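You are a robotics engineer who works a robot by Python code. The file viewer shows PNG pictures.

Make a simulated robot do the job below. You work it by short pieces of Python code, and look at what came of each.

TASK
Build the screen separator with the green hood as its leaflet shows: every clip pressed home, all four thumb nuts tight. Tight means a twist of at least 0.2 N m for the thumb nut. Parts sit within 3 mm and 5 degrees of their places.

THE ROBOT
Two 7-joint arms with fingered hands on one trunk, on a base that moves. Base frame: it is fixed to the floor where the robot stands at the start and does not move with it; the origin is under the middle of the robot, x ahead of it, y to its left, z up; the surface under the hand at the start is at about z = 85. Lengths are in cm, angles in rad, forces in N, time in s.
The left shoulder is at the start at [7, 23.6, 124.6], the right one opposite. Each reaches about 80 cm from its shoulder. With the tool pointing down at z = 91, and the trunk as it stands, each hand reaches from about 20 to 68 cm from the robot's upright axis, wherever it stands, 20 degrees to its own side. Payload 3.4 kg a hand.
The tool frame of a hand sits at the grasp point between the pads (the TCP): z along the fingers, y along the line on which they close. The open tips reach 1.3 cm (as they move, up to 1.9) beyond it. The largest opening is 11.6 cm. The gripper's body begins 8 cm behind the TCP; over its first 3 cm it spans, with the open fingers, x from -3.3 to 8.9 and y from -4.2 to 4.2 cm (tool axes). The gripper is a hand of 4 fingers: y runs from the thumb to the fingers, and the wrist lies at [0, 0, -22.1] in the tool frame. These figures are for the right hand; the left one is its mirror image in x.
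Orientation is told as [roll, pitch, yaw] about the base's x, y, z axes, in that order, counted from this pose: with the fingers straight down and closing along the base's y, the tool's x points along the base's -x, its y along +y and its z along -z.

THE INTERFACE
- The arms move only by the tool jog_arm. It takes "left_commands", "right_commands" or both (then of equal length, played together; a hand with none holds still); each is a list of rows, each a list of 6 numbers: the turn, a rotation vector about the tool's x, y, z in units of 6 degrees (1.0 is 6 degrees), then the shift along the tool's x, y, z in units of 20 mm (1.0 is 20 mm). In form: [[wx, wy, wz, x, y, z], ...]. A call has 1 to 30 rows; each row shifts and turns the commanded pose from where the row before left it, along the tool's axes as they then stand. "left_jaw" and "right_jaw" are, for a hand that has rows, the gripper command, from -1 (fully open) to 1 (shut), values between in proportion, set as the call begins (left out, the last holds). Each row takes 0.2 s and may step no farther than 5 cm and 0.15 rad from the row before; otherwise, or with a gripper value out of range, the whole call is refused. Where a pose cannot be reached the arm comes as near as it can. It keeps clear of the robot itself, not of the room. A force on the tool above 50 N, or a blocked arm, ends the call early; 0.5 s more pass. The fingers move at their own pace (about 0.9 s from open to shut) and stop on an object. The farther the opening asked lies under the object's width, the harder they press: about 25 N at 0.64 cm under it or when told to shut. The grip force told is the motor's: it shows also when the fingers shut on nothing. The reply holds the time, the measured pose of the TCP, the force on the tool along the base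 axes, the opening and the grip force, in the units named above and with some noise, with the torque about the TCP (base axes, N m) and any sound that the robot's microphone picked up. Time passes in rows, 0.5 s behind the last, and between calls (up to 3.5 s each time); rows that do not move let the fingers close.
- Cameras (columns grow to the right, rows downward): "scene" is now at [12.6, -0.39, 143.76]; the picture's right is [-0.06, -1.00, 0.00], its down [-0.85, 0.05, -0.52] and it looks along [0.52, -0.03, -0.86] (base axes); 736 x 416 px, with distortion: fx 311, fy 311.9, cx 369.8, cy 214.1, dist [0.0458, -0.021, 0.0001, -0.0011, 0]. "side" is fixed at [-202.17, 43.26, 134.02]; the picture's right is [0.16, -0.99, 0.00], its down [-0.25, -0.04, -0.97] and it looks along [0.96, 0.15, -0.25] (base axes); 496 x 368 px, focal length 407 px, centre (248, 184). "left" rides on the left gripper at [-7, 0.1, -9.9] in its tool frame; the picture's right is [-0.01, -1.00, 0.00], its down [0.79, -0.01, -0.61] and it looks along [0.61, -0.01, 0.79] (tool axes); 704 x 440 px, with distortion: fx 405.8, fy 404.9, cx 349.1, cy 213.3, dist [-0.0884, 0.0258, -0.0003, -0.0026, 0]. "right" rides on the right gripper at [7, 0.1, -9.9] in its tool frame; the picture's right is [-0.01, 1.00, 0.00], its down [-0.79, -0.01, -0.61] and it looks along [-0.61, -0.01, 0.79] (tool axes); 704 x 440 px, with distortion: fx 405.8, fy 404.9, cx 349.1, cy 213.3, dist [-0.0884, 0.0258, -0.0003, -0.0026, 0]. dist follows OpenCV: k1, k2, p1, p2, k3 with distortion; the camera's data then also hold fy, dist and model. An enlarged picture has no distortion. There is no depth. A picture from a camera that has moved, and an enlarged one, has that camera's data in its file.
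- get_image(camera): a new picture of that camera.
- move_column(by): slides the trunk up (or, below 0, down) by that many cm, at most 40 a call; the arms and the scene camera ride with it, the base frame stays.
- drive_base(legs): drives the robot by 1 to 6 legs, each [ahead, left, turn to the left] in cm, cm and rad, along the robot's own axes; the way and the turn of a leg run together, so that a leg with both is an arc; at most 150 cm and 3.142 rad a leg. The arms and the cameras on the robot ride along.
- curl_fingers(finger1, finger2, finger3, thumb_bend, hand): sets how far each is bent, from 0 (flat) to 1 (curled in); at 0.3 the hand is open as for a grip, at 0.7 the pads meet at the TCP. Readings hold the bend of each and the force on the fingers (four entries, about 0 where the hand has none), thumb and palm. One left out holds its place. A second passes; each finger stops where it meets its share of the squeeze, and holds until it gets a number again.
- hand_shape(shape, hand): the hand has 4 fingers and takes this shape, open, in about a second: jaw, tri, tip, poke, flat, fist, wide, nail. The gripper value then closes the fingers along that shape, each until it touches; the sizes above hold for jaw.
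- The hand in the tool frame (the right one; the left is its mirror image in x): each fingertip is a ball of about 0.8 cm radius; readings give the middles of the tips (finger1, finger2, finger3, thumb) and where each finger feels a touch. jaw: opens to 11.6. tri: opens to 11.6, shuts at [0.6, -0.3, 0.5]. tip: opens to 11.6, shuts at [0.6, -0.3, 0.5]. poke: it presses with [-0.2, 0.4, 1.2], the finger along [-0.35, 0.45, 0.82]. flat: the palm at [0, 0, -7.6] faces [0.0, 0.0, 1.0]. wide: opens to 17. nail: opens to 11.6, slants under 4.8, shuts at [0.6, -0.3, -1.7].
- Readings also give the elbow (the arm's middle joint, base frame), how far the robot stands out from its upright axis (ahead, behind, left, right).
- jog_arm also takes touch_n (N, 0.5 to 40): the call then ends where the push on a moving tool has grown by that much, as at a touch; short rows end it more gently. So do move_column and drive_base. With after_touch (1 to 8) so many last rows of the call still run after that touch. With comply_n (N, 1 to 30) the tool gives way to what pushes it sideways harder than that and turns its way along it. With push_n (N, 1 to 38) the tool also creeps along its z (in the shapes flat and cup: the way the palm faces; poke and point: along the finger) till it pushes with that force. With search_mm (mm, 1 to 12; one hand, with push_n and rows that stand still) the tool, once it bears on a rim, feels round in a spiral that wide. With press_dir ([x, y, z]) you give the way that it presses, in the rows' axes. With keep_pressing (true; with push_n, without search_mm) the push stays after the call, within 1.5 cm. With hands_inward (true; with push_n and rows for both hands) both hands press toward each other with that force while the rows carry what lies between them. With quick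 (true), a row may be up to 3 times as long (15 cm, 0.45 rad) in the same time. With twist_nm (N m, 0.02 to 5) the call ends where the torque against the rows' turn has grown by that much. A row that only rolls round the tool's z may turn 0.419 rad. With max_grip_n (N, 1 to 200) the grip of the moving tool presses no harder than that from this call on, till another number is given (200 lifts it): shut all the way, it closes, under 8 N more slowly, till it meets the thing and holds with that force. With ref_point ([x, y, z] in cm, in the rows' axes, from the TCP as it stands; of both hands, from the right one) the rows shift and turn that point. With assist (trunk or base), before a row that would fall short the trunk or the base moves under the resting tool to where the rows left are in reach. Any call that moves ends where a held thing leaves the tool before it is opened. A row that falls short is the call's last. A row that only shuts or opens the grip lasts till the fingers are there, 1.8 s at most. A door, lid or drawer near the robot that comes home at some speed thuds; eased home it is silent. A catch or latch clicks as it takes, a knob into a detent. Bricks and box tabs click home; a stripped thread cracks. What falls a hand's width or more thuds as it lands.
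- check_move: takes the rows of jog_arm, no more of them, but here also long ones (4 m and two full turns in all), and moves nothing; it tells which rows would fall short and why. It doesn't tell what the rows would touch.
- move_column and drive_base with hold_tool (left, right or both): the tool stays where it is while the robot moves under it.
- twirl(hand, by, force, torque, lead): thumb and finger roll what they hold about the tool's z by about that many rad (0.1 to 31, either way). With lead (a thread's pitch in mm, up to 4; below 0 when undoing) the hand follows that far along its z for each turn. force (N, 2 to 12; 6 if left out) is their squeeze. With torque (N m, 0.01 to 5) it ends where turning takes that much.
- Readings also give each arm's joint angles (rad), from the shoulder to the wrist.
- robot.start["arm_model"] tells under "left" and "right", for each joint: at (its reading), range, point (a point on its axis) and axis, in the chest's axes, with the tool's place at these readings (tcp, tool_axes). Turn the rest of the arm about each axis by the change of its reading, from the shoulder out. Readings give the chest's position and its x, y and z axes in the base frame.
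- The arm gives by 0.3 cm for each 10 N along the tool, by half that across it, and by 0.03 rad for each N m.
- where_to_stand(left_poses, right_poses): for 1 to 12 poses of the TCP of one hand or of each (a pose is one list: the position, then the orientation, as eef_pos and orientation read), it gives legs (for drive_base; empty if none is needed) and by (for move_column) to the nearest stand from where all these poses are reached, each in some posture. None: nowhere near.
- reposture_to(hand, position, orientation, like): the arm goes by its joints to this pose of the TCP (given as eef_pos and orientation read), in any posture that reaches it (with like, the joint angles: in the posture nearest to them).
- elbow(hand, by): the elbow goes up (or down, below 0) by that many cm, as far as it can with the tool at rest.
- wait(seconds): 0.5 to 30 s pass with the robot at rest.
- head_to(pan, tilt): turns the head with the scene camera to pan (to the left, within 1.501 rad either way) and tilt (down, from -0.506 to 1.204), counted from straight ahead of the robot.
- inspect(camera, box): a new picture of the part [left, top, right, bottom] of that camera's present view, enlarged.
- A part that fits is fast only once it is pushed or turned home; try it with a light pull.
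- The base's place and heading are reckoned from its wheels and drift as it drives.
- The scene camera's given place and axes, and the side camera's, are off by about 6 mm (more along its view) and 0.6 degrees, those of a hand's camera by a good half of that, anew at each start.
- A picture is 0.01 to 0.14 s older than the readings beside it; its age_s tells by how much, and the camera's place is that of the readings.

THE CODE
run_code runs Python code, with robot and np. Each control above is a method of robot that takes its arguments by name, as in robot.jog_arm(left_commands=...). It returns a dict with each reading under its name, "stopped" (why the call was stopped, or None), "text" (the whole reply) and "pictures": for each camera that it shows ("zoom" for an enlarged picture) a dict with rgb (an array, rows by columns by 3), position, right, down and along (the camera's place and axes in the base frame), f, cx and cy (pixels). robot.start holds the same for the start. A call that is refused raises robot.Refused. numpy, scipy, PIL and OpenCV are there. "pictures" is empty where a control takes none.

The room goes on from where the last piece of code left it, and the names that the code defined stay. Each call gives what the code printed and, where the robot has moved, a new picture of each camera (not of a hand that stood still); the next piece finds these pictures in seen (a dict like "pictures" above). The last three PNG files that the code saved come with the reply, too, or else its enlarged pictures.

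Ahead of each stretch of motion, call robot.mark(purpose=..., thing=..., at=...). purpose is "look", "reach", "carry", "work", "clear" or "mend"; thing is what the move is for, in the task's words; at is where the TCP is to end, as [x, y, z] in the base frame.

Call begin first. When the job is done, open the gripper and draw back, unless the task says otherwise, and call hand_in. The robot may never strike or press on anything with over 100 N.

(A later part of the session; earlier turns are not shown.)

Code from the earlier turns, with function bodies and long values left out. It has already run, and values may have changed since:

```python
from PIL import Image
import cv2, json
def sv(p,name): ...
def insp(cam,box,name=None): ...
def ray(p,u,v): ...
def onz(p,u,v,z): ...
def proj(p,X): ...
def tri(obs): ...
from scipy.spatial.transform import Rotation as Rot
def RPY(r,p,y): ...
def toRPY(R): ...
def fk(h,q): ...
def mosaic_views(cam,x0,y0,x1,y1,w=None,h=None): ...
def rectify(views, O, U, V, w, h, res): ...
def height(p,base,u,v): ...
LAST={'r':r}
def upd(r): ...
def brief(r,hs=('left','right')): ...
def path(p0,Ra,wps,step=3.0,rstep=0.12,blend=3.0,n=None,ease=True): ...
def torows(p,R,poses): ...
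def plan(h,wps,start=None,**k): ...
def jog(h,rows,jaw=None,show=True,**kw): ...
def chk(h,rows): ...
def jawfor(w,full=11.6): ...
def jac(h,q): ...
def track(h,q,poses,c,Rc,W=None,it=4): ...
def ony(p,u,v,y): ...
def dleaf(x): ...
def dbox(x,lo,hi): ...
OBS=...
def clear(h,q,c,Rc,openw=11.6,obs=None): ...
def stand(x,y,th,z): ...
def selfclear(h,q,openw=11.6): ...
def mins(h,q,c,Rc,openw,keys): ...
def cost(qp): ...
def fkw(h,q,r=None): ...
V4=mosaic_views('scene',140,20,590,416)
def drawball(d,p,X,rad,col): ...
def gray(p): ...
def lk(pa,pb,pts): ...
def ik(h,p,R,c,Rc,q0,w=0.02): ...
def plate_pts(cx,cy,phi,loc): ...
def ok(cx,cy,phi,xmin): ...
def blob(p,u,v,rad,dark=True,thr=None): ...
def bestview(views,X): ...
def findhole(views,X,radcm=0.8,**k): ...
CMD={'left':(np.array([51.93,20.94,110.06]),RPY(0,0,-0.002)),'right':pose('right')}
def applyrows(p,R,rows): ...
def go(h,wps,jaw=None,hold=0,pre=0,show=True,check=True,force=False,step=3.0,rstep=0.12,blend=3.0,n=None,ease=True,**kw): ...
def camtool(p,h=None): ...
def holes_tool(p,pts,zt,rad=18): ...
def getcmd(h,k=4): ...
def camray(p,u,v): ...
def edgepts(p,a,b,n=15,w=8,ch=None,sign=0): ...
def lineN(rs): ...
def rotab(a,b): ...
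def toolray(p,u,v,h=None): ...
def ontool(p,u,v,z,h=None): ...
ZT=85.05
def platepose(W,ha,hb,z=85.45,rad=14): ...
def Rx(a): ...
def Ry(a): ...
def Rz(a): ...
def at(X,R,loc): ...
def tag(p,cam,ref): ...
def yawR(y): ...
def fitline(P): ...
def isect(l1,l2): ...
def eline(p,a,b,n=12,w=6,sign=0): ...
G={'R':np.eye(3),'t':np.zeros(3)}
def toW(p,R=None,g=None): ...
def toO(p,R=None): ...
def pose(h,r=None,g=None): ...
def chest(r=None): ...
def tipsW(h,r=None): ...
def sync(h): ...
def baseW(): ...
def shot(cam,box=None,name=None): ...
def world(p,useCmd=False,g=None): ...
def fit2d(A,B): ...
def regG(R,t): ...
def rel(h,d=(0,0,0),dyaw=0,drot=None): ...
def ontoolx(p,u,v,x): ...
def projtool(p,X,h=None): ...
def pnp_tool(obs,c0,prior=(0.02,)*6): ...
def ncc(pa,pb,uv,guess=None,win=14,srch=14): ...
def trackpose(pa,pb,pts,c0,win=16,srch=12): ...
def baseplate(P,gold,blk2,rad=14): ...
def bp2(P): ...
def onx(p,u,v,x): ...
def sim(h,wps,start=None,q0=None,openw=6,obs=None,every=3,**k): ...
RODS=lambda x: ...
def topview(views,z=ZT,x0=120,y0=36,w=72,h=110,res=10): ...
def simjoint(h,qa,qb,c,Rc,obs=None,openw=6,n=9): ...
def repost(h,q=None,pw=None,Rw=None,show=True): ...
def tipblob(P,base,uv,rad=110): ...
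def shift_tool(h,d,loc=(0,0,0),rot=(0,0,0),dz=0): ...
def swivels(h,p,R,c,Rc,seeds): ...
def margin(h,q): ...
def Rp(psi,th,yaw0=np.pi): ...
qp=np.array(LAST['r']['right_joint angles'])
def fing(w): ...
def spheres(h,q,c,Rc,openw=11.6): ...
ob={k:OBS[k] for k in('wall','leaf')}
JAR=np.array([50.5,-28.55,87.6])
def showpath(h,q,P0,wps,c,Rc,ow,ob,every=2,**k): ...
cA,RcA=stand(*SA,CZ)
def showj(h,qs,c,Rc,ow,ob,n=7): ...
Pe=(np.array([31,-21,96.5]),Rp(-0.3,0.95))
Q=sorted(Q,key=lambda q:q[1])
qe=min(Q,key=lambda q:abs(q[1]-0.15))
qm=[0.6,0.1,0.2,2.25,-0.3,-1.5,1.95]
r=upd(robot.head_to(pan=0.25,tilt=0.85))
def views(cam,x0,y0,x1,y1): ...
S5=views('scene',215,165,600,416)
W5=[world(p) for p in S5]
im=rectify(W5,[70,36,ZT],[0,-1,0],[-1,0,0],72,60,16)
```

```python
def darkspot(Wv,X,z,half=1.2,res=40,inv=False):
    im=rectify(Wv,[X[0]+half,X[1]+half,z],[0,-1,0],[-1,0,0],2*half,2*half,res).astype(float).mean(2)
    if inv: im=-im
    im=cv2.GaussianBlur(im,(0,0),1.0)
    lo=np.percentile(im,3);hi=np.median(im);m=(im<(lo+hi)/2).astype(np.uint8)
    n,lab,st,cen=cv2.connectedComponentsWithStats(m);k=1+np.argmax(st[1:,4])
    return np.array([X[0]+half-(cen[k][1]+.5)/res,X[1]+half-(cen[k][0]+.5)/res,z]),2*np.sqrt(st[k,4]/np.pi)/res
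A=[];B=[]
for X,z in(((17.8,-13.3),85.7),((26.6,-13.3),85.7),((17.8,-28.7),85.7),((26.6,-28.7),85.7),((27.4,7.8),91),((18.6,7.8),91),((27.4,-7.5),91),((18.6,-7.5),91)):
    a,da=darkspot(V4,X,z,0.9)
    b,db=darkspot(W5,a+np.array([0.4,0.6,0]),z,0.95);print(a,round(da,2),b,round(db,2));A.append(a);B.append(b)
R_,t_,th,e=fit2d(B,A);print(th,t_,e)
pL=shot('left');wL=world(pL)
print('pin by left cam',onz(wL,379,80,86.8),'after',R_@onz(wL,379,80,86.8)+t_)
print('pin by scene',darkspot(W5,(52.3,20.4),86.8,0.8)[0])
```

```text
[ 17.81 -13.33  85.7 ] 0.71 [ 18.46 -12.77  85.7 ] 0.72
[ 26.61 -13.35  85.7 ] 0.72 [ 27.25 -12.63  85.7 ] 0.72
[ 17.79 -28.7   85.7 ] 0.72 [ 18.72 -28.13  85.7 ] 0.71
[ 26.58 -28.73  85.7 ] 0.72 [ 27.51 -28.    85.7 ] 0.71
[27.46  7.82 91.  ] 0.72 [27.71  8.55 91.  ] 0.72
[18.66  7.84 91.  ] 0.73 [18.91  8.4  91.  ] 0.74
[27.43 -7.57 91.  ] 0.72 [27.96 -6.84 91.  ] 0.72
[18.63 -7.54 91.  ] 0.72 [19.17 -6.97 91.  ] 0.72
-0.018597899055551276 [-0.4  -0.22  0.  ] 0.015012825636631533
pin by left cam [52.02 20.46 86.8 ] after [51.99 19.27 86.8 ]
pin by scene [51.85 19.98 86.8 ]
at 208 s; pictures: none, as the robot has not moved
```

```python
regG(R_,t_);print(baseW(),chest()[0])
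cA,RcA=chest();qp=np.array(LAST['r']['right_joint angles'])
Pm=(np.array([39,-14,122.]),Rp(0.0,1.15))
Q=swivels('right',*Pm,cA,RcA,[[0.4,0.1,0.2,2.2,0.3,-1.5,1.6]])
Q=sorted(Q,key=lambda q:q[1])
for q in Q[:9]: print(q,cA+RcA@fk('right',q)[2][3])
qm=min(Q,key=lambda q:abs(q[1]-0.1));print(qm)
showj('right',[qp,qm],cA,RcA,11.6,ob,11)
Rf=Rp(-0.42,1.2);Pf=at(JAR,Rf,[-1.9,0,0.4])
wps=[(np.array([29.5,-16,103]),Rp(-0.1,0.75)),(np.array([30.5,-21,95]),Rp(-0.33,0.95)),(np.array([38,-23.4,93]),Rp(-0.42,1.15)),(Pf[0]+np.array([-4.5,2,1.5]),Rf),Pf]
showpath('right',qm,Pm,wps,cA,RcA,3.8,ob,step=2.5)
```

```text
[-7.51  6.94 -0.23] [ -6.9    7.21 128.91]
[ 0.24 -0.27 -0.32  2.45 -0.2  -1.59  1.47] [  4.51 -11.48 104.23]
[ 0.29 -0.13 -0.35  2.45 -0.13 -1.62  1.61] [  5.07 -15.45 103.87]
[ 0.35  0.01 -0.38  2.45 -0.05 -1.63  1.74] [  5.57 -19.39 104.12]
[ 0.4   0.15 -0.42  2.45  0.02 -1.63  1.88] [  6.01 -23.23 104.96]
[ 0.47  0.28 -0.47  2.45  0.1  -1.62  2.02] [  6.38 -26.87 106.36]
[ 0.54  0.41 -0.53  2.45  0.17 -1.61  2.15] [  6.66 -30.21 108.27]
[ 0.63  0.53 -0.6   2.45  0.24 -1.58  2.28] [  6.86 -33.17 110.58]
[ 0.72  0.64 -0.69  2.45  0.3  -1.55  2.4 ] [  6.97 -35.67 113.17]
[ 0.84  0.73 -0.79  2.45  0.35 -1.51  2.51] [  7.01 -37.68 115.91]
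[ 0.4   0.15 -0.42  2.45  0.02 -1.63  1.88]
0.0 [ 23.1  16.8 192.6] z [0.28 0.46 0.84] el [  8. -13. 152.] off 0.0 self 4.3 wall:12.4upp leaf:43.5upp table:46.1upp hood:43.2upp
0.1 [ 27.9  20.9 184.6] z [0.27 0.67 0.7 ] el [ 12. -15. 149.] off 7.8 self 8.3 wall:11.9upp leaf:40.7elb table:45.1upp hood:42.2upp
0.2 [ 30.8  23.1 176.1] z [0.24 0.81 0.53] el [ 16. -17. 145.] off 13.4 self 11.6 wall:10.3elb leaf:35.0elb table:43.9upp hood:41.0upp
0.3 [ 32.6  23.6 167.7] z [0.22 0.9  0.37] el [ 19. -19. 141.] off 17.0 self 12.9 wall:8.6elb leaf:29.3elb table:42.6upp hood:39.8upp
0.4 [ 34.3  22.5 160. ] z [0.24 0.94 0.23] el [ 21. -20. 135.] off 19.0 self 14.5 wall:7.1elb leaf:23.8elb table:41.1upp hood:38.2upp
0.5 [ 36.3  20.1 153. ] z [0.32 0.94 0.12] el [ 21. -21. 129.] off 19.7 self 15.5 wall:5.8elb leaf:19.1elb table:37.0elb hood:34.2elb
0.6 [ 38.9  16.2 146.5] z [0.46 0.89 0.02] el [ 20. -22. 123.] off 19.2 self 15.3 wall:4.9elb leaf:16.1elb table:31.1elb hood:29.1elb
0.7 [ 41.4  10.8 140.3] z [ 0.63  0.77 -0.07] el [ 18. -23. 118.] off 17.2 self 13.9 wall:4.3elb leaf:15.7elb table:25.4elb hood:24.3elb
0.8 [ 43.    3.6 134.1] z [ 0.8   0.58 -0.16] el [ 15. -23. 113.] off 13.7 self 11.5 wall:3.9elb leaf:17.9elb table:20.3elb hood:20.2elb
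0.9 [ 42.6  -4.9 127.9] z [ 0.91  0.31 -0.28] el [ 11. -23. 108.] off 8.0 self 8.9 wall:3.8elb leaf:14.7tip table:16.0elb hood:17.3elb
1.0 [ 39. -14. 122.] z [ 0.91  0.   -0.41] el [  6. -23. 105.] off 0.0 self 7.4 wall:3.9elb leaf:7.8tip table:13.6elb hood:16.6elb

[ 38.4 -14.1 120.8] [ 0.37  0.16 -0.42  2.46  0.02 -1.64  1.89] el [  5. -23. 105.] 0.0 wall:3.8elb leaf:7.8tip table:13.5elb hood:16.8elb
[ 36.2 -14.6 116.4] [ 0.24  0.2  -0.43  2.51 -0.   -1.65  1.91] el [  2. -24. 103.] 0.0 wall:3.4elb leaf:5.6tip table:13.9elb hood:18.1elb
[ 34. -15. 112.] [ 0.11  0.25 -0.44  2.51 -0.02 -1.63  1.94] el [ -2. -24. 103.] 1.0 wall:3.0elb leaf:4.1tip table:15.3elb hood:18.4tip
[ 31.8 -15.5 107.7] [-0.02  0.3  -0.44  2.51 -0.04 -1.61  1.96] el [ -6. -24. 102.] 1.4 wall:2.7elb leaf:4.5tip table:17.6elb hood:13.9tip
[ 30.  -16.3 103.3] [-0.15  0.34 -0.43  2.51 -0.08 -1.53  2.  ] el [ -9. -25. 103.] 0.7 wall:2.3elb leaf:5.4tip table:14.4tip hood:10.9tip
[ 30.  -18.4  99.1] [-0.3   0.38 -0.42  2.45 -0.23 -1.29  2.12] el [-13. -25. 103.] 0.0 wall:2.2elb leaf:4.4tip table:10.8tip hood:9.4j2
[ 31.2 -20.8  95.5] [-0.37  0.35 -0.4   2.3  -0.43 -1.05  2.29] el [-15. -24. 104.] 0.0 wall:3.3elb leaf:4.7j2 table:7.1tip hood:8.0knu
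[ 35.1 -22.5  93.8] [-0.3   0.26 -0.4   2.1  -0.6  -0.89  2.41] el [-13. -22. 103.] 0.0 wall:5.1elb leaf:2.8knu table:5.3tip hood:8.5knu
[ 39.6 -24.   92.6] [-0.17  0.19 -0.38  1.89 -0.72 -0.77  2.51] el [ -9. -21. 102.] 0.0 wall:5.3knu leaf:3.7cam table:4.1tip hood:8.0wri
[ 44.  -25.8  91.5] [-0.03  0.16 -0.36  1.68 -0.74 -0.68  2.55] el [ -5. -21. 102.] 0.0 wall:3.6knu leaf:3.5cam table:3.0tip hood:7.8wri
[ 48.4 -27.6  90.3] [ 0.13  0.12 -0.34  1.45 -0.77 -0.59  2.61] el [ -1. -21. 102.] 0.0 wall:1.8knu leaf:3.3wri table:1.8tip hood:8.3wri
[ 50.8 -28.7  89.5] [ 0.22  0.1  -0.32  1.3  -0.8  -0.54  2.64] el [  2. -21. 103.] 0.0 wall:0.7knu leaf:2.3wri table:1.0tip hood:8.9wri
at 208 s; pictures: none, as the robot has not moved
```

```python
sh=cA+RcA@fk('right',qp)[2][1];print(sh)
def bywrist(w,psi,th):
    R=Rp(psi,th);return (np.array(w,float)+22.15*R[:,2],R)
def arcw(e,d,a=0.08): return sh+d*np.array([np.cos(e)*np.cos(a),np.cos(e)*np.sin(a),np.sin(e)])
Pm=bywrist(arcw(0.1,27.5),0.1,1.0)
Q=swivels('right',*Pm,cA,RcA,[[0.4,0.1,0.2,2.2,0.3,-1.5,1.6]])
qm=min(Q,key=lambda q:abs(q[1]-0.0));print(Pm[0],qm)
showj('right',[qp,qm],cA,RcA,11.6,ob,11)
wps=[bywrist(arcw(-0.3,27.3),0.05,0.62),bywrist(arcw(-0.62,27.3),-0.25,0.62),(np.array([32,-21.8,93.5]),Rp(-0.38,0.95)),(np.array([39,-23.8,92.3]),Rp(-0.42,1.15)),(Pf[0]+np.array([-4.5,2,1.5]),Rf),Pf]
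print([w[0] for w in wps])
showpath('right',qm,Pm,wps,cA,RcA,3.8,ob,step=2.5)
```

```text
[ -6.04 -17.29 128.96]
[ 39.78 -13.25 119.73] [ 0.41  0.   -0.33  2.36  0.1  -1.74  1.68]
0.0 [ 23.1  16.8 192.6] z [0.28 0.46 0.84] el [  8. -13. 152.] off 0.0 self 4.3 wall:12.4upp leaf:43.5upp table:46.1upp hood:43.2upp
0.1 [ 27.7  21.5 184.4] z [0.26 0.67 0.69] el [ 12. -14. 149.] off 8.2 self 7.9 wall:12.0upp leaf:40.7elb table:45.1upp hood:42.2upp
0.2 [ 30.1  24.2 175.9] z [0.22 0.83 0.52] el [ 16. -16. 145.] off 13.9 self 11.0 wall:11.1elb leaf:35.1elb table:43.9upp hood:41.0upp
0.3 [ 31.5  25.  167.8] z [0.19 0.91 0.36] el [ 19. -17. 141.] off 17.5 self 12.6 wall:9.7elb leaf:29.4elb table:42.6upp hood:39.7upp
0.4 [ 32.9  24.  160.4] z [0.2  0.96 0.22] el [ 21. -18. 135.] off 19.3 self 14.1 wall:8.6elb leaf:24.0elb table:41.1upp hood:38.1upp
0.5 [ 35.   21.5 153.8] z [0.27 0.96 0.11] el [ 21. -19. 130.] off 19.7 self 15.0 wall:7.7elb leaf:19.2elb table:37.2elb hood:33.8elb
0.6 [ 37.9  17.6 147.6] z [0.4  0.92 0.01] el [ 21. -20. 124.] off 18.9 self 14.7 wall:7.2elb leaf:16.0elb table:31.4elb hood:28.5elb
0.7 [ 41.   12.1 141.4] z [ 0.57  0.81 -0.09] el [ 19. -20. 118.] off 16.9 self 13.2 wall:6.9elb leaf:15.2elb table:25.8elb hood:23.4elb
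0.8 [ 43.3   4.8 134.6] z [ 0.74  0.63 -0.21] el [ 16. -20. 113.] off 13.4 self 10.6 wall:6.8elb leaf:16.9elb table:20.6elb hood:18.9elb
0.9 [ 43.3  -3.9 127.3] z [ 0.85  0.38 -0.36] el [ 12. -20. 108.] off 8.0 self 7.5 wall:7.0elb leaf:14.5tip table:16.2elb hood:15.3elb
1.0 [ 39.8 -13.2 119.7] z [ 0.84  0.08 -0.54] el [  7. -20. 105.] off 0.0 self 5.4 wall:7.4elb leaf:5.6tip table:13.3elb hood:13.8elb

[array([ 32.81, -14.57, 102.86]), array([ 28.58, -18.7 ,  95.07]), array([ 32. , -21.8,  93.5]), array([ 39. , -23.8,  92.3]), array([ 46.29, -26.68,  91.02]), array([ 50.79, -28.68,  89.52])]
[ 39.3 -13.3 118.5] [ 0.38  0.01 -0.33  2.37  0.1  -1.75  1.69] el [  6. -20. 105.] 0.0 wall:7.4elb leaf:6.3tip table:13.1elb hood:13.9elb
[ 37.4 -13.7 113.9] [ 0.27  0.05 -0.35  2.39  0.09 -1.76  1.7 ] el [  4. -20. 103.] 0.0 wall:7.1elb leaf:4.3tip table:13.0elb hood:14.7elb
[ 35.5 -14.1 109.4] [ 0.17  0.08 -0.35  2.39  0.08 -1.75  1.7 ] el [  1. -20. 102.] 0.0 wall:6.8elb leaf:3.0tip table:13.6elb hood:16.2elb
[ 33.6 -14.5 104.8] [ 0.07  0.11 -0.36  2.38  0.07 -1.74  1.71] el [ -2. -20. 102.] 0.0 wall:6.6elb leaf:2.1tip table:15.0elb hood:12.4tip
[ 31.6 -15.8 100.6] [-0.07  0.15 -0.35  2.38 -0.   -1.65  1.77] el [ -6. -21. 102.] 0.0 wall:6.6elb leaf:3.6tip table:12.6tip hood:9.0tip
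[ 29.6 -17.8  96.8] [-0.23  0.17 -0.34  2.38 -0.12 -1.5   1.89] el [-10. -20. 102.] 0.0 wall:6.9elb leaf:4.4tip table:8.7tip hood:7.7j2
[ 29.9 -19.9  94.5] [-0.35  0.19 -0.33  2.32 -0.27 -1.25  2.02] el [-14. -20. 103.] 0.0 wall:7.3elb leaf:5.1j2 table:6.2tip hood:7.3knu
[ 32.8 -21.8  93.5] [-0.37  0.16 -0.32  2.19 -0.47 -0.96  2.18] el [-14. -19. 103.] 0.0 wall:7.0knu leaf:4.0knu table:5.0tip hood:7.7knu
[ 37.1 -23.3  92.6] [-0.28  0.09 -0.3   1.99 -0.64 -0.76  2.31] el [-11. -18. 102.] 0.0 wall:5.9knu leaf:3.1knu table:4.1tip hood:8.7wri
[ 41.7 -24.9  91.8] [-0.15  0.04 -0.26  1.78 -0.73 -0.64  2.39] el [ -7. -18. 101.] 0.0 wall:4.5knu leaf:3.2cam table:3.3tip hood:7.6wri
[ 46.2 -26.7  90.9] [ 0.01  0.02 -0.23  1.57 -0.76 -0.56  2.43] el [ -3. -18. 102.] 0.0 wall:2.7knu leaf:3.6fla table:2.4tip hood:8.0wri
[ 50.  -28.3  89.8] [ 0.16  0.   -0.2   1.35 -0.8  -0.48  2.49] el [  1. -19. 102.] 0.0 wall:1.0knu leaf:2.5wri table:1.2tip hood:8.7wri
[ 50.8 -28.7  89.5] [ 0.19 -0.   -0.19  1.3  -0.81 -0.46  2.5 ] el [  2. -19. 103.] 0.0 wall:0.7knu leaf:2.3wri table:1.0tip hood:8.9wri
at 208 s; pictures: none, as the robot has not moved
```

```python
Pm=bywrist(arcw(0.1,27.5,0.12),0.25,1.0)
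Q=swivels('right',*Pm,cA,RcA,[[0.4,0.1,0.2,2.2,0.3,-1.5,1.6]])
qm=min(Q,key=lambda q:abs(q[1]-0.0));print(Pm[0],qm)
showj('right',[qp,qm],cA,RcA,11.6,ob,6)
PM2=(np.array([31,-21.3,93.8]),Rp(-0.36,0.9))
wps=[bywrist(arcw(-0.3,27.0,0.12),0.15,0.58),bywrist(arcw(-0.6,27.0,0.1),-0.2,0.58),PM2]
showpath('right',qm,Pm,wps,cA,RcA,5,ob,step=2.5)
robot.mark(purpose='reach',thing='filter jar',at=[50.8,-28.7,89.5])
r=repost('right',qm,*Pm)
```

```text
[ 39.18  -9.41 119.73] [ 0.41 -0.01 -0.37  2.36  0.2  -1.73  1.64]
0.0 [ 23.1  16.8 192.6] z [0.28 0.46 0.84] el [  8. -13. 152.] off 0.0 self 4.3 wall:12.4upp leaf:43.5upp table:46.1upp hood:43.2upp
0.2 [ 30.2  24.5 175.6] z [0.22 0.83 0.51] el [ 16. -16. 145.] off 13.7 self 11.0 wall:11.2elb leaf:35.1elb table:43.9upp hood:41.0upp
0.4 [ 32.5  24.6 159.8] z [0.17 0.96 0.21] el [ 21. -18. 135.] off 18.8 self 14.1 wall:8.8elb leaf:23.9elb table:41.1upp hood:38.1upp
0.6 [ 36.5  19.  146.9] z [ 0.34  0.94 -0.01] el [ 21. -20. 124.] off 18.1 self 14.6 wall:7.4elb leaf:16.0elb table:31.4elb hood:28.4elb
0.8 [ 41.5   7.4 134.2] z [ 0.68  0.7  -0.22] el [ 16. -20. 113.] off 12.6 self 10.5 wall:7.2elb leaf:16.8elb table:20.6elb hood:18.7elb
1.0 [ 39.2  -9.4 119.7] z [ 0.82  0.21 -0.54] el [  7. -19. 105.] off 0.0 self 5.2 wall:7.9elb leaf:7.0tip table:13.3elb hood:13.5elb

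[ 38.6  -9.6 118.5] [ 0.39  0.   -0.37  2.37  0.19 -1.74  1.65] el [  7. -19. 105.] 0.0 wall:7.8elb leaf:8.5tip table:13.1elb hood:13.6elb
[ 36.7 -10.4 114. ] [ 0.28  0.04 -0.39  2.39  0.17 -1.77  1.66] el [  4. -20. 103.] 0.0 wall:7.3elb leaf:6.5tip table:12.9elb hood:14.5elb
[ 34.7 -11.2 109.6] [ 0.18  0.08 -0.4   2.4   0.15 -1.78  1.67] el [  1. -20. 103.] 0.0 wall:6.8elb leaf:5.0tip table:13.5elb hood:16.0elb
[ 32.8 -11.9 105.1] [ 0.09  0.12 -0.4   2.39  0.13 -1.77  1.68] el [ -2. -21. 102.] 0.0 wall:6.4elb leaf:3.4tip table:14.7elb hood:11.9tip
[ 30.8 -13.5 101. ] [-0.04  0.16 -0.4   2.39  0.06 -1.71  1.74] el [ -5. -21. 102.] 0.0 wall:6.1elb leaf:3.9tip table:13.0tip hood:8.2tip
[ 29.1 -16.1  97.2] [-0.19  0.19 -0.37  2.39 -0.06 -1.58  1.86] el [-10. -21. 102.] 0.0 wall:6.3elb leaf:4.7tip table:9.2tip hood:6.2tip
[ 29.  -18.6  94.8] [-0.32  0.21 -0.35  2.36 -0.2  -1.36  1.98] el [-13. -21. 103.] 0.0 wall:6.5elb leaf:4.9tip table:6.7tip hood:6.6j2
[ 30.7 -20.9  94. ] [-0.39  0.21 -0.34  2.28 -0.38 -1.09  2.13] el [-15. -20. 103.] 0.0 wall:7.0elb leaf:4.8j2 table:5.6tip hood:7.2knu
[ 31.  -21.3  93.8] [-0.41  0.2  -0.33  2.26 -0.42 -1.03  2.17] el [-15. -20. 103.] 0.0 wall:7.2knu leaf:4.8j2 table:5.4tip hood:7.3knu
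t 209.3 stopped: stopped (right hand): the arm was blocked (forearm on something outside); the commanded pose is now the measured one | base [-7.4, 7.35, -0.24] chest z 128.96
  right pos [39.65, 13.79, 160.38] ori [-1.761, 0.567, 2.552] F [0.4, -0.6, -0.2] M [-0.01, 0.0, 0.01] open 11.62 grip 0.1
    q [1.974, 0.304, -1.152, 1.499, 1.812, -0.37, 2.707] elbow [15.79, -28.41, 140.28] ff [0.0, 0.0, 0.0, 0.0, 0.0, 0.0]
  >> the right forearm leant on something, up to 73 N
  >> stops so far: 1
  >> stopped (right hand): the arm was blocked (forearm on something outside); the commanded pose is now the measured one
at 209 s; pictures: scene, right, side
```

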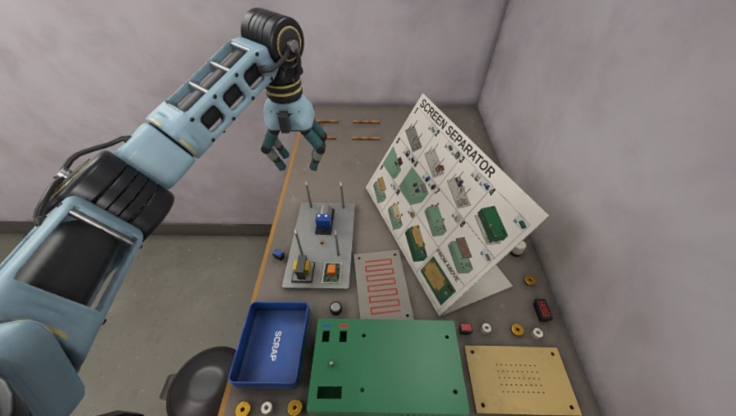

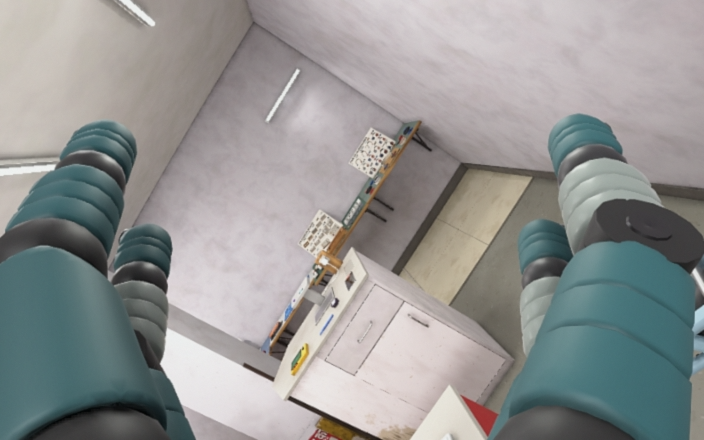

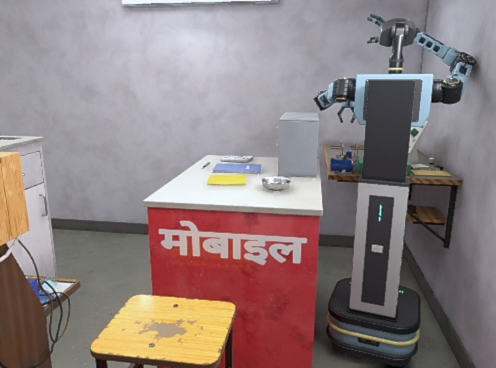

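```python
print(LAST['r']['text'])
cA,RcA=chest();qn=np.array(LAST['r']['right_joint angles']);print(CMD['right'][0],fkw('right',qn)[0])
P=fk('right',qn)[2];print('sh',cA+RcA@P[1],'el',cA+RcA@P[3],'wr',cA+RcA@P[5])
pn,Rn=fkw('right',qn)
Q=swivels('right',pn,Rn,cA,RcA,[qn])
for q in Q: print(q,cA+RcA@fk('right',q)[2][3],round(selfclear('right',q),1))
p=insp('side',[380,0,496,110],'a.png')
```

```text
time: 209.3
left_eef_pos: [56.18, 21.64, 109.19]
left_orientation: [0.003, 0.006, 0.008]
left_force: [-0.9, 0.0, -0.3]
left_moment: [-0.02, 0.01, -0.01]
left_opening: 4.61
left_gripper_force: 0.0
left_shape: tip
left_bend: [0.55, 0.54, 0.54, 0.54]
left_finger forces: [0.0, 0.0, 0.0, 0.1, 0.0, 0.0]
left_fingertips: [[-1.9, 3.02, 0.39], [1.95, 3.17, 0.3], [1.85, -3.11, 0.39], [-1.92, -3.12, 0.47]]
left_joint angles: [1.23, 0.604, -0.86, 1.185, -2.051, 1.916, -0.923]
left_elbow: [30.7, 36.37, 123.0]
right_eef_pos: [39.65, 13.79, 160.38]
right_orientation: [-1.761, 0.567, 2.552]
right_force: [0.4, -0.6, -0.2]
right_moment: [-0.01, 0.0, 0.01]
right_opening: 11.62
right_gripper_force: 0.1
right_shape: jaw
right_bend: [0.3, 0.3, 0.3, 0.3]
right_finger forces: [0.0, 0.0, 0.0, 0.0, 0.0, 0.0]
right_fingertips: [[1.9, 6.62, 0.46], [-1.93, 6.66, 0.5], [-1.87, -6.59, 0.42], [1.95, -6.57, 0.43]]
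right_joint angles: [1.974, 0.304, -1.152, 1.499, 1.812, -0.37, 2.707]
right_elbow: [15.79, -28.41, 140.28]
the right forearm leant on something, up to 73 N
trunk travel left (down, up): [-79.7, 14.3]
robot x, y, heading: [-7.4, 7.35, -0.24]
stands out: [67.5, 26.3, 45.3, 35.9]
chest position: [-6.83, 8.03, 128.96]
chest axes: [[0.9702, -0.2424, -0.002], [0.2424, 0.9702, -0.004], [0.0029, 0.0034, 1.0]]
head pan, tilt: [0.248, 0.85]
stops so far: 1
stopped (right hand): the arm was blocked (forearm on something outside); the commanded pose is now the measured one
[ 39.66  13.57 160.18] [ 38.94  13.75 160.58]
sh [ -6.11 -16.87 129.07] el [ 16.15 -28.06 140.73] wr [ 28.92  -5.67 157.  ]
[ 1.89  0.26 -1.04  1.5   1.68 -0.45  2.74] [ 17.32 -27.33 138.97] 16.2
[ 1.8   0.21 -0.92  1.5   1.56 -0.54  2.75] [ 18.49 -26.23 137.06] 16.2
[ 1.72  0.13 -0.8   1.5   1.46 -0.64  2.74] [ 19.54 -24.72 135.14] 16.1
[ 1.64  0.05 -0.68  1.5   1.36 -0.74  2.72] [ 20.41 -22.83 133.3 ] 15.8
[ 1.58 -0.04 -0.56  1.5   1.26 -0.85  2.68] [ 21.02 -20.6  131.63] 15.4
[ 1.52 -0.15 -0.45  1.5   1.16 -0.95  2.63] [ 21.34 -18.08 130.22] 14.8
[ 1.47 -0.26 -0.34  1.5   1.07 -1.04  2.57] [ 21.35 -15.37 129.12] 14.1
[ 1.43 -0.37 -0.24  1.5   0.97 -1.14  2.51] [ 21.04 -12.54 128.37] 13.2
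[ 2.05  0.33 -1.25  1.5   1.96 -0.3   2.64] [ 15.07 -28.46 142.25] 16.2
[ 2.11  0.35 -1.34  1.5   2.11 -0.25  2.55] [ 14.15 -28.64 143.47] 16.2
[ 2.17  0.36 -1.4   1.5   2.28 -0.22  2.43] [ 13.41 -28.7  144.42] 16.1
[ 2.21  0.36 -1.46  1.5   2.44 -0.19  2.31] [ 12.81 -28.68 145.17] 16.1
[ 2.24  0.37 -1.5   1.5   2.61 -0.17  2.18] [ 12.3  -28.63 145.78] 16.0
[ 2.27  0.37 -1.54  1.5   2.77 -0.16  2.04] [ 11.86 -28.55 146.3 ] 16.0
[ 1.97  0.3  -1.15  1.5   1.81 -0.37  2.71] [ 16.15 -28.06 140.73] 16.2
at 209 s; pictures: a.png
```

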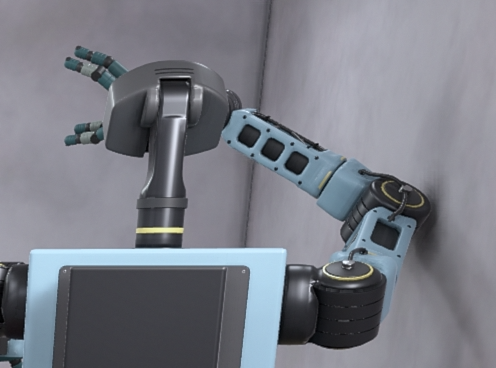

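```python
robot.mark(purpose='mend',thing='right elbow, off the wall',at=[float(x) for x in CMD['right'][0]])
r=upd(robot.elbow(hand='right',by=-10));sync('right');brief(r,('right',));print(r['chest position'],r['chest axes'],r['robot x, y, heading'])
```

```text
t 210.2 stopped: stopped (right hand): the arm was blocked (forearm on something outside); the commanded pose is now the measured one | base [-7.39, 7.34, -0.24] chest z 128.95
  right pos [39.64, 13.65, 160.08] ori [-1.758, 0.571, 2.554] F [0.8, -0.3, -0.1] M [0.01, 0.01, 0.01] open 11.62 grip 0.2
    q [1.951, 0.293, -1.127, 1.503, 1.765, -0.389, 2.728] elbow [16.12, -28.16, 140.18] ff [0.0, 0.1, 0.0, 0.0, 0.1, 0.0]
  >> right hand out of reach, approached as far as the arm can: row 1
  >> the right forearm leant on something, up to 31 N
  >> stops so far: 2
  >> stopped (right hand): the arm was blocked (forearm on something outside); the commanded pose is now the measured one
[-6.86, 7.88, 128.95] [[0.9702, -0.2423, -0.0019], [0.2423, 0.9702, -0.0033], [0.0026, 0.0027, 1.0]] [-7.39, 7.34, -0.24]
at 210 s; pictures: scene, side
```

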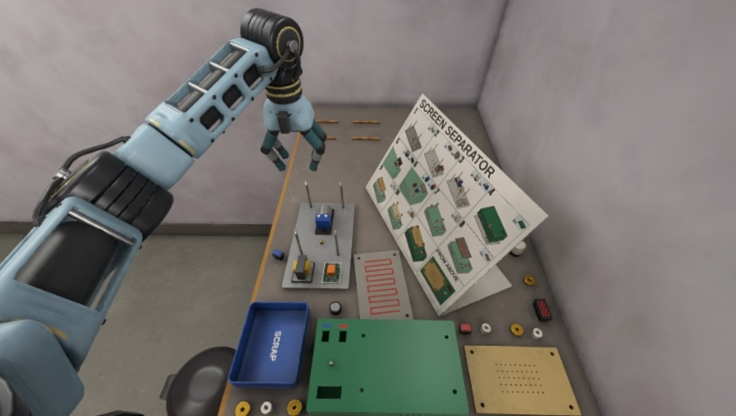

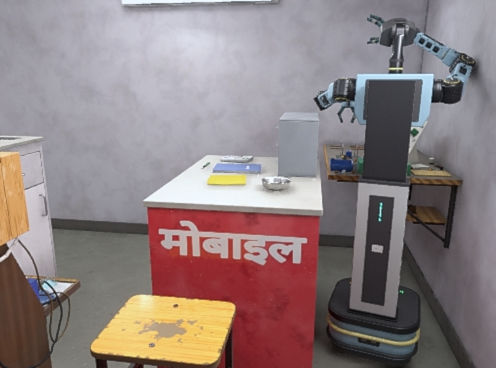

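```python
cA,RcA=chest();qn=np.array(LAST['r']['right_joint angles']);pn,Rn=fkw('right',qn)
el0=cA+RcA@fk('right',qn)[2][3]
for i in range(6):
    d=np.zeros(6);d[i]=1
    p2=pn+d[:3];R2=Rot.from_rotvec(0.05*d[3:]).as_matrix()@Rn
    o=track('right',qn,[(p2,R2)],cA,RcA)[0];print(i,o[1]-el0)
def jpath(h,qs,c,Rc,n):
    out=[]
    for qa,qb in zip(qs[:-1],qs[1:]):
        for t in np.linspace(0,1,n+1)[1:]:
            p,R,P=fk(h,np.array(qa)+(np.array(qb)-np.array(qa))*t);out.append((c+Rc@p,Rc@R))
    return out
q1=np.array([1.85,-0.05,-0.85,1.55,1.45,-0.75,2.6])
ps=jpath('right',[qn,q1],cA,RcA,6)+jpath('right',[q1,qm],cA,RcA,14)
for (p,R),(q,el,wr,e) in zip(ps,track('right',qn,ps,cA,RcA)): print(np.round(p,1),q,np.round(el,1),round(selfclear('right',q),1))
```

```text
0 [ 0.5   0.62 -0.43]
1 [0.09 0.64 0.42]
2 [0.05 0.47 0.35]
3 [-0.16 -0.37 -0.05]
4 [-0.18  0.07  0.42]
5 [ 0.88  0.61 -1.31]
[ 37.1  16.2 159.7] [ 1.97  0.25 -1.13  1.51  1.77 -0.41  2.69] [ 16.7 -27.  140.8] 15.8
[ 35.3  18.4 159.1] [ 1.99  0.22 -1.13  1.52  1.77 -0.44  2.66] [ 16.8 -26.  141.3] 15.3
[ 33.4  20.3 158.6] [ 2.01  0.18 -1.13  1.53  1.77 -0.45  2.64] [ 16.8 -25.1 141.9] 14.1
[ 31.6  22.  158.2] [ 2.04  0.16 -1.13  1.53  1.76 -0.47  2.62] [ 16.7 -24.2 142.5] 12.7
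[ 29.8  23.5 158. ] [ 2.06  0.13 -1.13  1.54  1.76 -0.48  2.6 ] [ 16.6 -23.5 143.1] 11.4
[ 28.1  24.7 157.8] [ 2.09  0.11 -1.12  1.55  1.75 -0.49  2.59] [ 16.4 -22.8 143.7] 10.1
[ 29.7  23.4 155.5] [ 2.06  0.16 -1.16  1.61  1.71 -0.48  2.55] [ 16.5 -24.2 142.9] 10.6
[ 31.3  21.9 153.3] [ 2.04  0.21 -1.21  1.67  1.65 -0.47  2.54] [ 16.3 -25.7 142.3] 11.0
[ 32.9  20.3 151.1] [ 2.03  0.27 -1.26  1.72  1.58 -0.45  2.55] [ 16.  -27.2 141.8] 11.6
[ 34.5  18.5 148.9] [ 2.02  0.33 -1.32  1.78  1.48 -0.43  2.58] [ 15.5 -28.7 141.4] 12.2
[ 36.1  16.5 146.6] [ 2.01  0.39 -1.37  1.84  1.36 -0.43  2.64] [ 14.9 -30.1 140.9] 12.8
[ 37.6  14.3 144.3] [ 2.    0.45 -1.41  1.9   1.23 -0.45  2.71] [ 14.4 -31.5 140.2] 13.5
[ 38.9  11.9 141.8] [ 1.97  0.5  -1.44  1.95  1.11 -0.49  2.76] [ 13.9 -32.8 139.3] 14.2
[ 40.1   9.3 139.1] [ 1.94  0.56 -1.47  2.01  1.01 -0.54  2.8 ] [ 13.3 -34.1 138.3] 14.9
[ 41.    6.5 136.3] [ 1.91  0.62 -1.5   2.07  0.93 -0.61  2.83] [ 12.6 -35.4 137.4] 15.7
[ 41.6   3.6 133.3] [ 1.89  0.68 -1.54  2.13  0.87 -0.68  2.85] [ 11.7 -36.6 136.5] 15.6
[ 41.7   0.5 130.1] [ 1.88  0.73 -1.59  2.18  0.83 -0.75  2.85] [ 10.7 -37.7 135.8] 15.4
[ 41.4  -2.7 126.7] [ 1.87  0.79 -1.64  2.24  0.8  -0.83  2.86] [  9.5 -38.8 135.1] 15.0
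[ 40.6  -5.9 123.3] [ 1.86  0.85 -1.69  2.3   0.79 -0.91  2.85] [  8.3 -39.8 134.5] 14.6
[ 39.1  -9.2 119.8] [ 1.85  0.91 -1.74  2.36  0.79 -1.    2.84] [  7.  -40.7 133.9] 14.1
at 210 s; pictures: none, as the robot has not moved
```

```python
p,R=CMD['right'];P1=(p+np.array([4.5,4,0]),Rz(0.12)@R)
o=sim('right',[P1],obs={'wall':OBS['wall']},every=1,step=1.5)
robot.mark(purpose='mend',thing='right elbow, off the wall',at=[float(x) for x in P1[0]])
r=go('right',[P1],jaw=jawfor(4.0),step=1.5);print(r['chest position'],r['chest axes'],r['robot x, y, heading'])
cA,RcA=chest();qn=np.array(LAST['r']['right_joint angles']);pn,Rn=fkw('right',qn)
for q in swivels('right',pn,Rn,cA,RcA,[qn]): print(q,cA+RcA@fk('right',q)[2][3],round(selfclear('right',q),1))
```

```text
0 [ 40.09  14.13 160.2 ] [ 1.93  0.26 -1.1   1.46  1.8  -0.41  2.65] el [ 17.05 -27.2  139.78] err 0.0 {'wall': (-0.2, 'elbow')}
1 [ 41.06  14.99 160.2 ] [ 1.89  0.19 -1.05  1.38  1.86 -0.45  2.53] el [ 17.99 -25.66 139.04] err 0.0 {'wall': (1.4, 'elbow')}
2 [ 42.03  15.85 160.2 ] [ 1.86  0.12 -1.01  1.3   1.91 -0.49  2.42] el [ 18.76 -24.   138.41] err 0.0 {'wall': (3.0, 'elbow')}
3 [ 42.99  16.71 160.2 ] [ 1.84  0.05 -0.96  1.21  1.95 -0.53  2.31] el [ 19.36 -22.24 137.94] err 0.0 {'wall': (4.8, 'elbow')}
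4 [ 43.72  17.36 160.2 ] [ 1.83 -0.   -0.93  1.13  1.99 -0.57  2.22] el [ 19.68 -20.86 137.71] err 0.0 {'wall': (6.2, 'elbow')}
5 [ 44.06  17.66 160.2 ] [ 1.83 -0.03 -0.91  1.09  2.   -0.58  2.19] el [ 19.79 -20.19 137.65] err 0.0 {'wall': (6.8, 'elbow')}
t 212.0 stopped: None | base [-7.39, 7.35, -0.24] chest z 128.99
  right pos [44.2, 17.38, 160.21] ori [-1.758, 0.57, 2.67] F [0.3, 0.2, -0.5] M [-0.04, 0.01, 0.01] open 3.89 grip 0.1
    q [1.827, -0.028, -0.909, 1.098, 1.981, -0.581, 2.203] elbow [19.8, -20.29, 137.57] ff [0.1, 0.1, 0.0, 0.0, 0.1, 0.0]
  >> right joints allow a turn about the tool's z of: [1.222, -5.236]
  >> the right forearm leant on something, up to 9 N
  >> stops so far: 2
    cmd [ 44.06  17.66 160.2 ] meas-cmd [-0.06 -0.28  0.01] [ 0.09  0.17 -0.27]
[-6.78, 7.53, 128.99] [[0.9702, -0.2423, -0.0034], [0.2423, 0.9702, -0.0009], [0.0036, 0.0001, 1.0]] [-7.39, 7.35, -0.24]
[ 1.77 -0.08 -0.8   1.1   1.83 -0.65  2.24] [ 20.38 -19.45 136.33] 14.1
[ 1.71 -0.14 -0.68  1.1   1.68 -0.72  2.26] [ 20.77 -18.12 135.06] 14.0
[ 1.66 -0.21 -0.55  1.1   1.54 -0.8   2.27] [ 21.   -16.55 133.9 ] 13.9
[ 1.62 -0.29 -0.43  1.1   1.41 -0.88  2.26] [ 21.05 -14.77 132.91] 13.5
[ 1.59 -0.37 -0.3   1.1   1.28 -0.96  2.23] [ 20.89 -12.85 132.15] 12.9
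[ 1.88  0.01 -1.02  1.1   2.14 -0.53  2.15] [ 19.31 -21.31 138.89] 14.1
[ 1.94  0.04 -1.11  1.1   2.3  -0.48  2.07] [ 18.72 -21.9  140.08] 14.0
[ 1.99  0.07 -1.2   1.1   2.47 -0.44  1.99] [ 18.12 -22.29 141.19] 13.9
[ 2.04  0.08 -1.29  1.1   2.64 -0.42  1.89] [ 17.52 -22.54 142.2 ] 13.9
[ 2.09  0.09 -1.37  1.1   2.81 -0.4   1.79] [ 16.94 -22.68 143.15] 13.8
[ 1.83 -0.03 -0.91  1.1   1.98 -0.58  2.2 ] [ 19.88 -20.51 137.62] 14.1
at 212 s; pictures: scene, right, side
```

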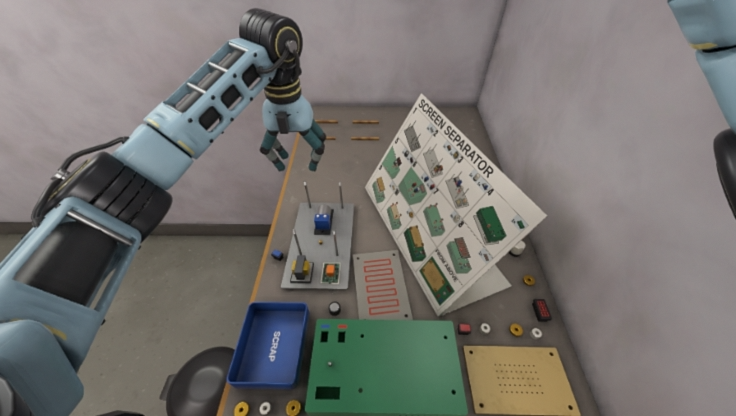

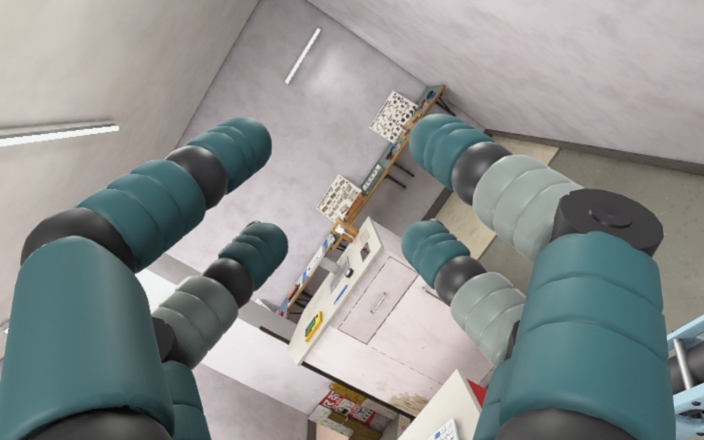

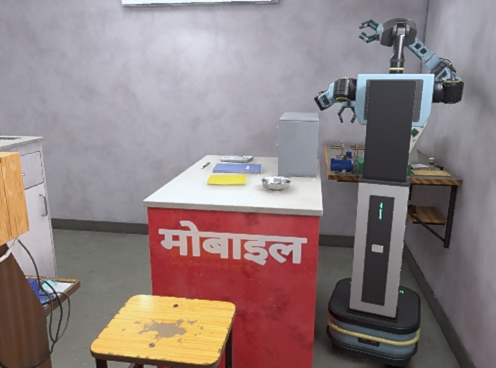

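```python
cA,RcA=chest();qn=np.array(LAST['r']['right_joint angles']);P0=CMD['right']
qlow=np.array([1.62,-0.29,-0.43,1.1,1.41,-0.88,2.26])
for nm,qs in(('as is',qn),('elbow low',qlow)):
    print(nm)
    for wps in ([Pm],[(np.array([52,5,140.]),Rp(0.5,1.3)),Pm]):
        showpath('right',qs,P0,wps,cA,RcA,4,ob,every=3,step=4,rstep=0.14);print()
```

```text
as is
[ 43.8  16.5 158.4] [ 1.81  0.03 -0.94  1.16  1.96 -0.59  2.22] el [ 20. -22. 137.] 0.0 wall:5.2elb leaf:25.9elb table:41.7upp hood:39.2upp
[ 42.7  10.1 148.8] [ 1.82  0.38 -1.15  1.58  1.76 -0.62  2.44] el [ 17. -31. 137.] 0.0 wall:-3.7elb leaf:28.9elb table:41.8upp hood:39.9upp
[ 41.5   3.6 139.2] [ 1.85  0.64 -1.32  1.9   1.52 -0.7   2.58] el [ 13. -36. 136.] 0.0 wall:-9.2elb leaf:29.2knu table:42.0upp hood:40.7upp
[ 40.4  -2.8 129.7] [ 1.85  0.82 -1.48  2.16  1.21 -0.83  2.71] el [  9. -40. 135.] 0.0 wall:-12.4elb leaf:19.6knu table:40.5tip hood:36.7tip
[ 39.3  -8.7 120.9] [ 1.79  0.91 -1.65  2.34  0.84 -1.    2.8 ] el [  7. -41. 133.] 0.0 wall:-13.9elb leaf:10.8j2 table:32.3tip hood:28.3tip
[ 39.2  -9.4 119.7] [ 1.78  0.92 -1.67  2.36  0.79 -1.03  2.81] el [  7. -41. 133.] 0.0 wall:-14.1elb leaf:9.6tip table:31.3tip hood:27.1tip

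[ 44.5  16.9 159. ] [ 1.83 -0.02 -0.93  1.09  1.96 -0.61  2.16] el [ 20. -21. 138.] 0.0 wall:6.3elb leaf:26.2elb table:41.8upp hood:39.2upp
[ 47.1  12.8 152.5] [ 1.87  0.17 -1.12  1.28  1.76 -0.64  2.2 ] el [ 19. -25. 138.] 0.0 wall:1.6elb leaf:27.7elb table:42.0upp hood:39.8upp
[ 49.7   8.7 146. ] [ 1.94  0.3  -1.34  1.45  1.46 -0.64  2.32] el [ 17. -29. 139.] 0.0 wall:-1.4elb leaf:30.1elb table:42.4upp hood:40.3upp
[ 51.2   4.4 139.2] [ 1.97  0.38 -1.53  1.64  1.07 -0.71  2.52] el [ 16. -30. 139.] 0.0 wall:-3.3elb leaf:29.2knu table:42.5upp hood:40.6upp
[ 46.3  -1.4 131. ] [ 1.93  0.61 -1.59  2.    0.93 -0.86  2.7 ] el [ 13. -36. 137.] 0.0 wall:-8.6elb leaf:20.9j2 table:42.2upp hood:39.3blo
[ 41.1  -7.3 122.8] [ 1.86  0.83 -1.68  2.27  0.83 -0.98  2.81] el [  9. -40. 135.] 0.0 wall:-12.7elb leaf:12.5tip table:34.3tip hood:30.5tip
[ 39.2  -9.4 119.7] [ 1.83  0.91 -1.72  2.36  0.79 -1.01  2.83] el [  7. -41. 133.] 0.0 wall:-14.0elb leaf:9.6tip table:31.3tip hood:27.1tip

elbow low
[ 43.8  16.5 158.4] [ 1.58 -0.25 -0.46  1.16  1.39 -0.91  2.27] el [ 21. -16. 132.] 0.0 wall:11.2elb leaf:21.5elb table:39.6elb hood:35.3elb
[ 42.7  10.1 148.8] [ 1.41  0.03 -0.57  1.58  1.25 -1.1   2.4 ] el [ 21. -23. 127.] 0.0 wall:3.9elb leaf:18.0elb table:34.7elb hood:32.8elb
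[ 41.5   3.6 139.2] [ 1.28  0.29 -0.65  1.9   1.14 -1.25  2.43] el [ 18. -29. 123.] 0.0 wall:-2.3elb leaf:19.6elb table:31.2elb hood:32.7elb
[ 40.4  -2.8 129.7] [ 1.14  0.53 -0.74  2.16  0.97 -1.33  2.41] el [ 14. -35. 121.] 0.0 wall:-7.5elb leaf:19.6knu table:28.4elb hood:33.7elb
[ 39.3  -8.7 120.9] [ 1.    0.73 -0.87  2.34  0.7  -1.36  2.4 ] el [  9. -38. 119.] 0.0 wall:-10.9elb leaf:10.8j2 table:26.9elb hood:28.3tip
[ 39.2  -9.4 119.7] [ 0.98  0.75 -0.9   2.36  0.66 -1.36  2.4 ] el [  8. -38. 119.] 0.0 wall:-11.3elb leaf:9.6tip table:26.8elb hood:27.1tip

[ 44.5  16.9 159. ] [ 1.62 -0.27 -0.45  1.09  1.4  -0.9   2.21] el [ 21. -15. 133.] 0.0 wall:11.8elb leaf:22.3elb table:40.3upp hood:36.0elb
[ 47.1  12.8 152.5] [ 1.56 -0.1  -0.59  1.28  1.24 -1.    2.17] el [ 21. -20. 131.] 0.0 wall:7.5elb leaf:20.4elb table:38.8elb hood:35.4elb
[ 49.7   8.7 146. ] [ 1.51  0.05 -0.75  1.45  1.03 -1.06  2.13] el [ 21. -23. 130.] 0.0 wall:3.7elb leaf:19.7elb table:37.2elb hood:35.2elb
[ 51.2   4.4 139.2] [ 1.45  0.19 -0.91  1.64  0.78 -1.11  2.15] el [ 20. -27. 127.] 0.0 wall:0.4elb leaf:19.7elb table:35.2elb hood:34.7elb
[ 46.3  -1.4 131. ] [ 1.28  0.43 -0.93  2.    0.73 -1.26  2.29] el [ 16. -32. 123.] 0.0 wall:-5.2elb leaf:20.9j2 table:31.0elb hood:34.3elb
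[ 41.1  -7.3 122.8] [ 1.1   0.68 -0.93  2.27  0.69 -1.34  2.4 ] el [ 11. -37. 120.] 0.0 wall:-10.1elb leaf:12.5tip table:28.1elb hood:30.5tip
[ 39.2  -9.4 119.7] [ 1.03  0.77 -0.94  2.36  0.67 -1.34  2.43] el [  8. -39. 120.] 0.0 wall:-11.7elb leaf:9.6tip table:27.8elb hood:27.1tip
at 212 s; pictures: none, as the robot has not moved
```

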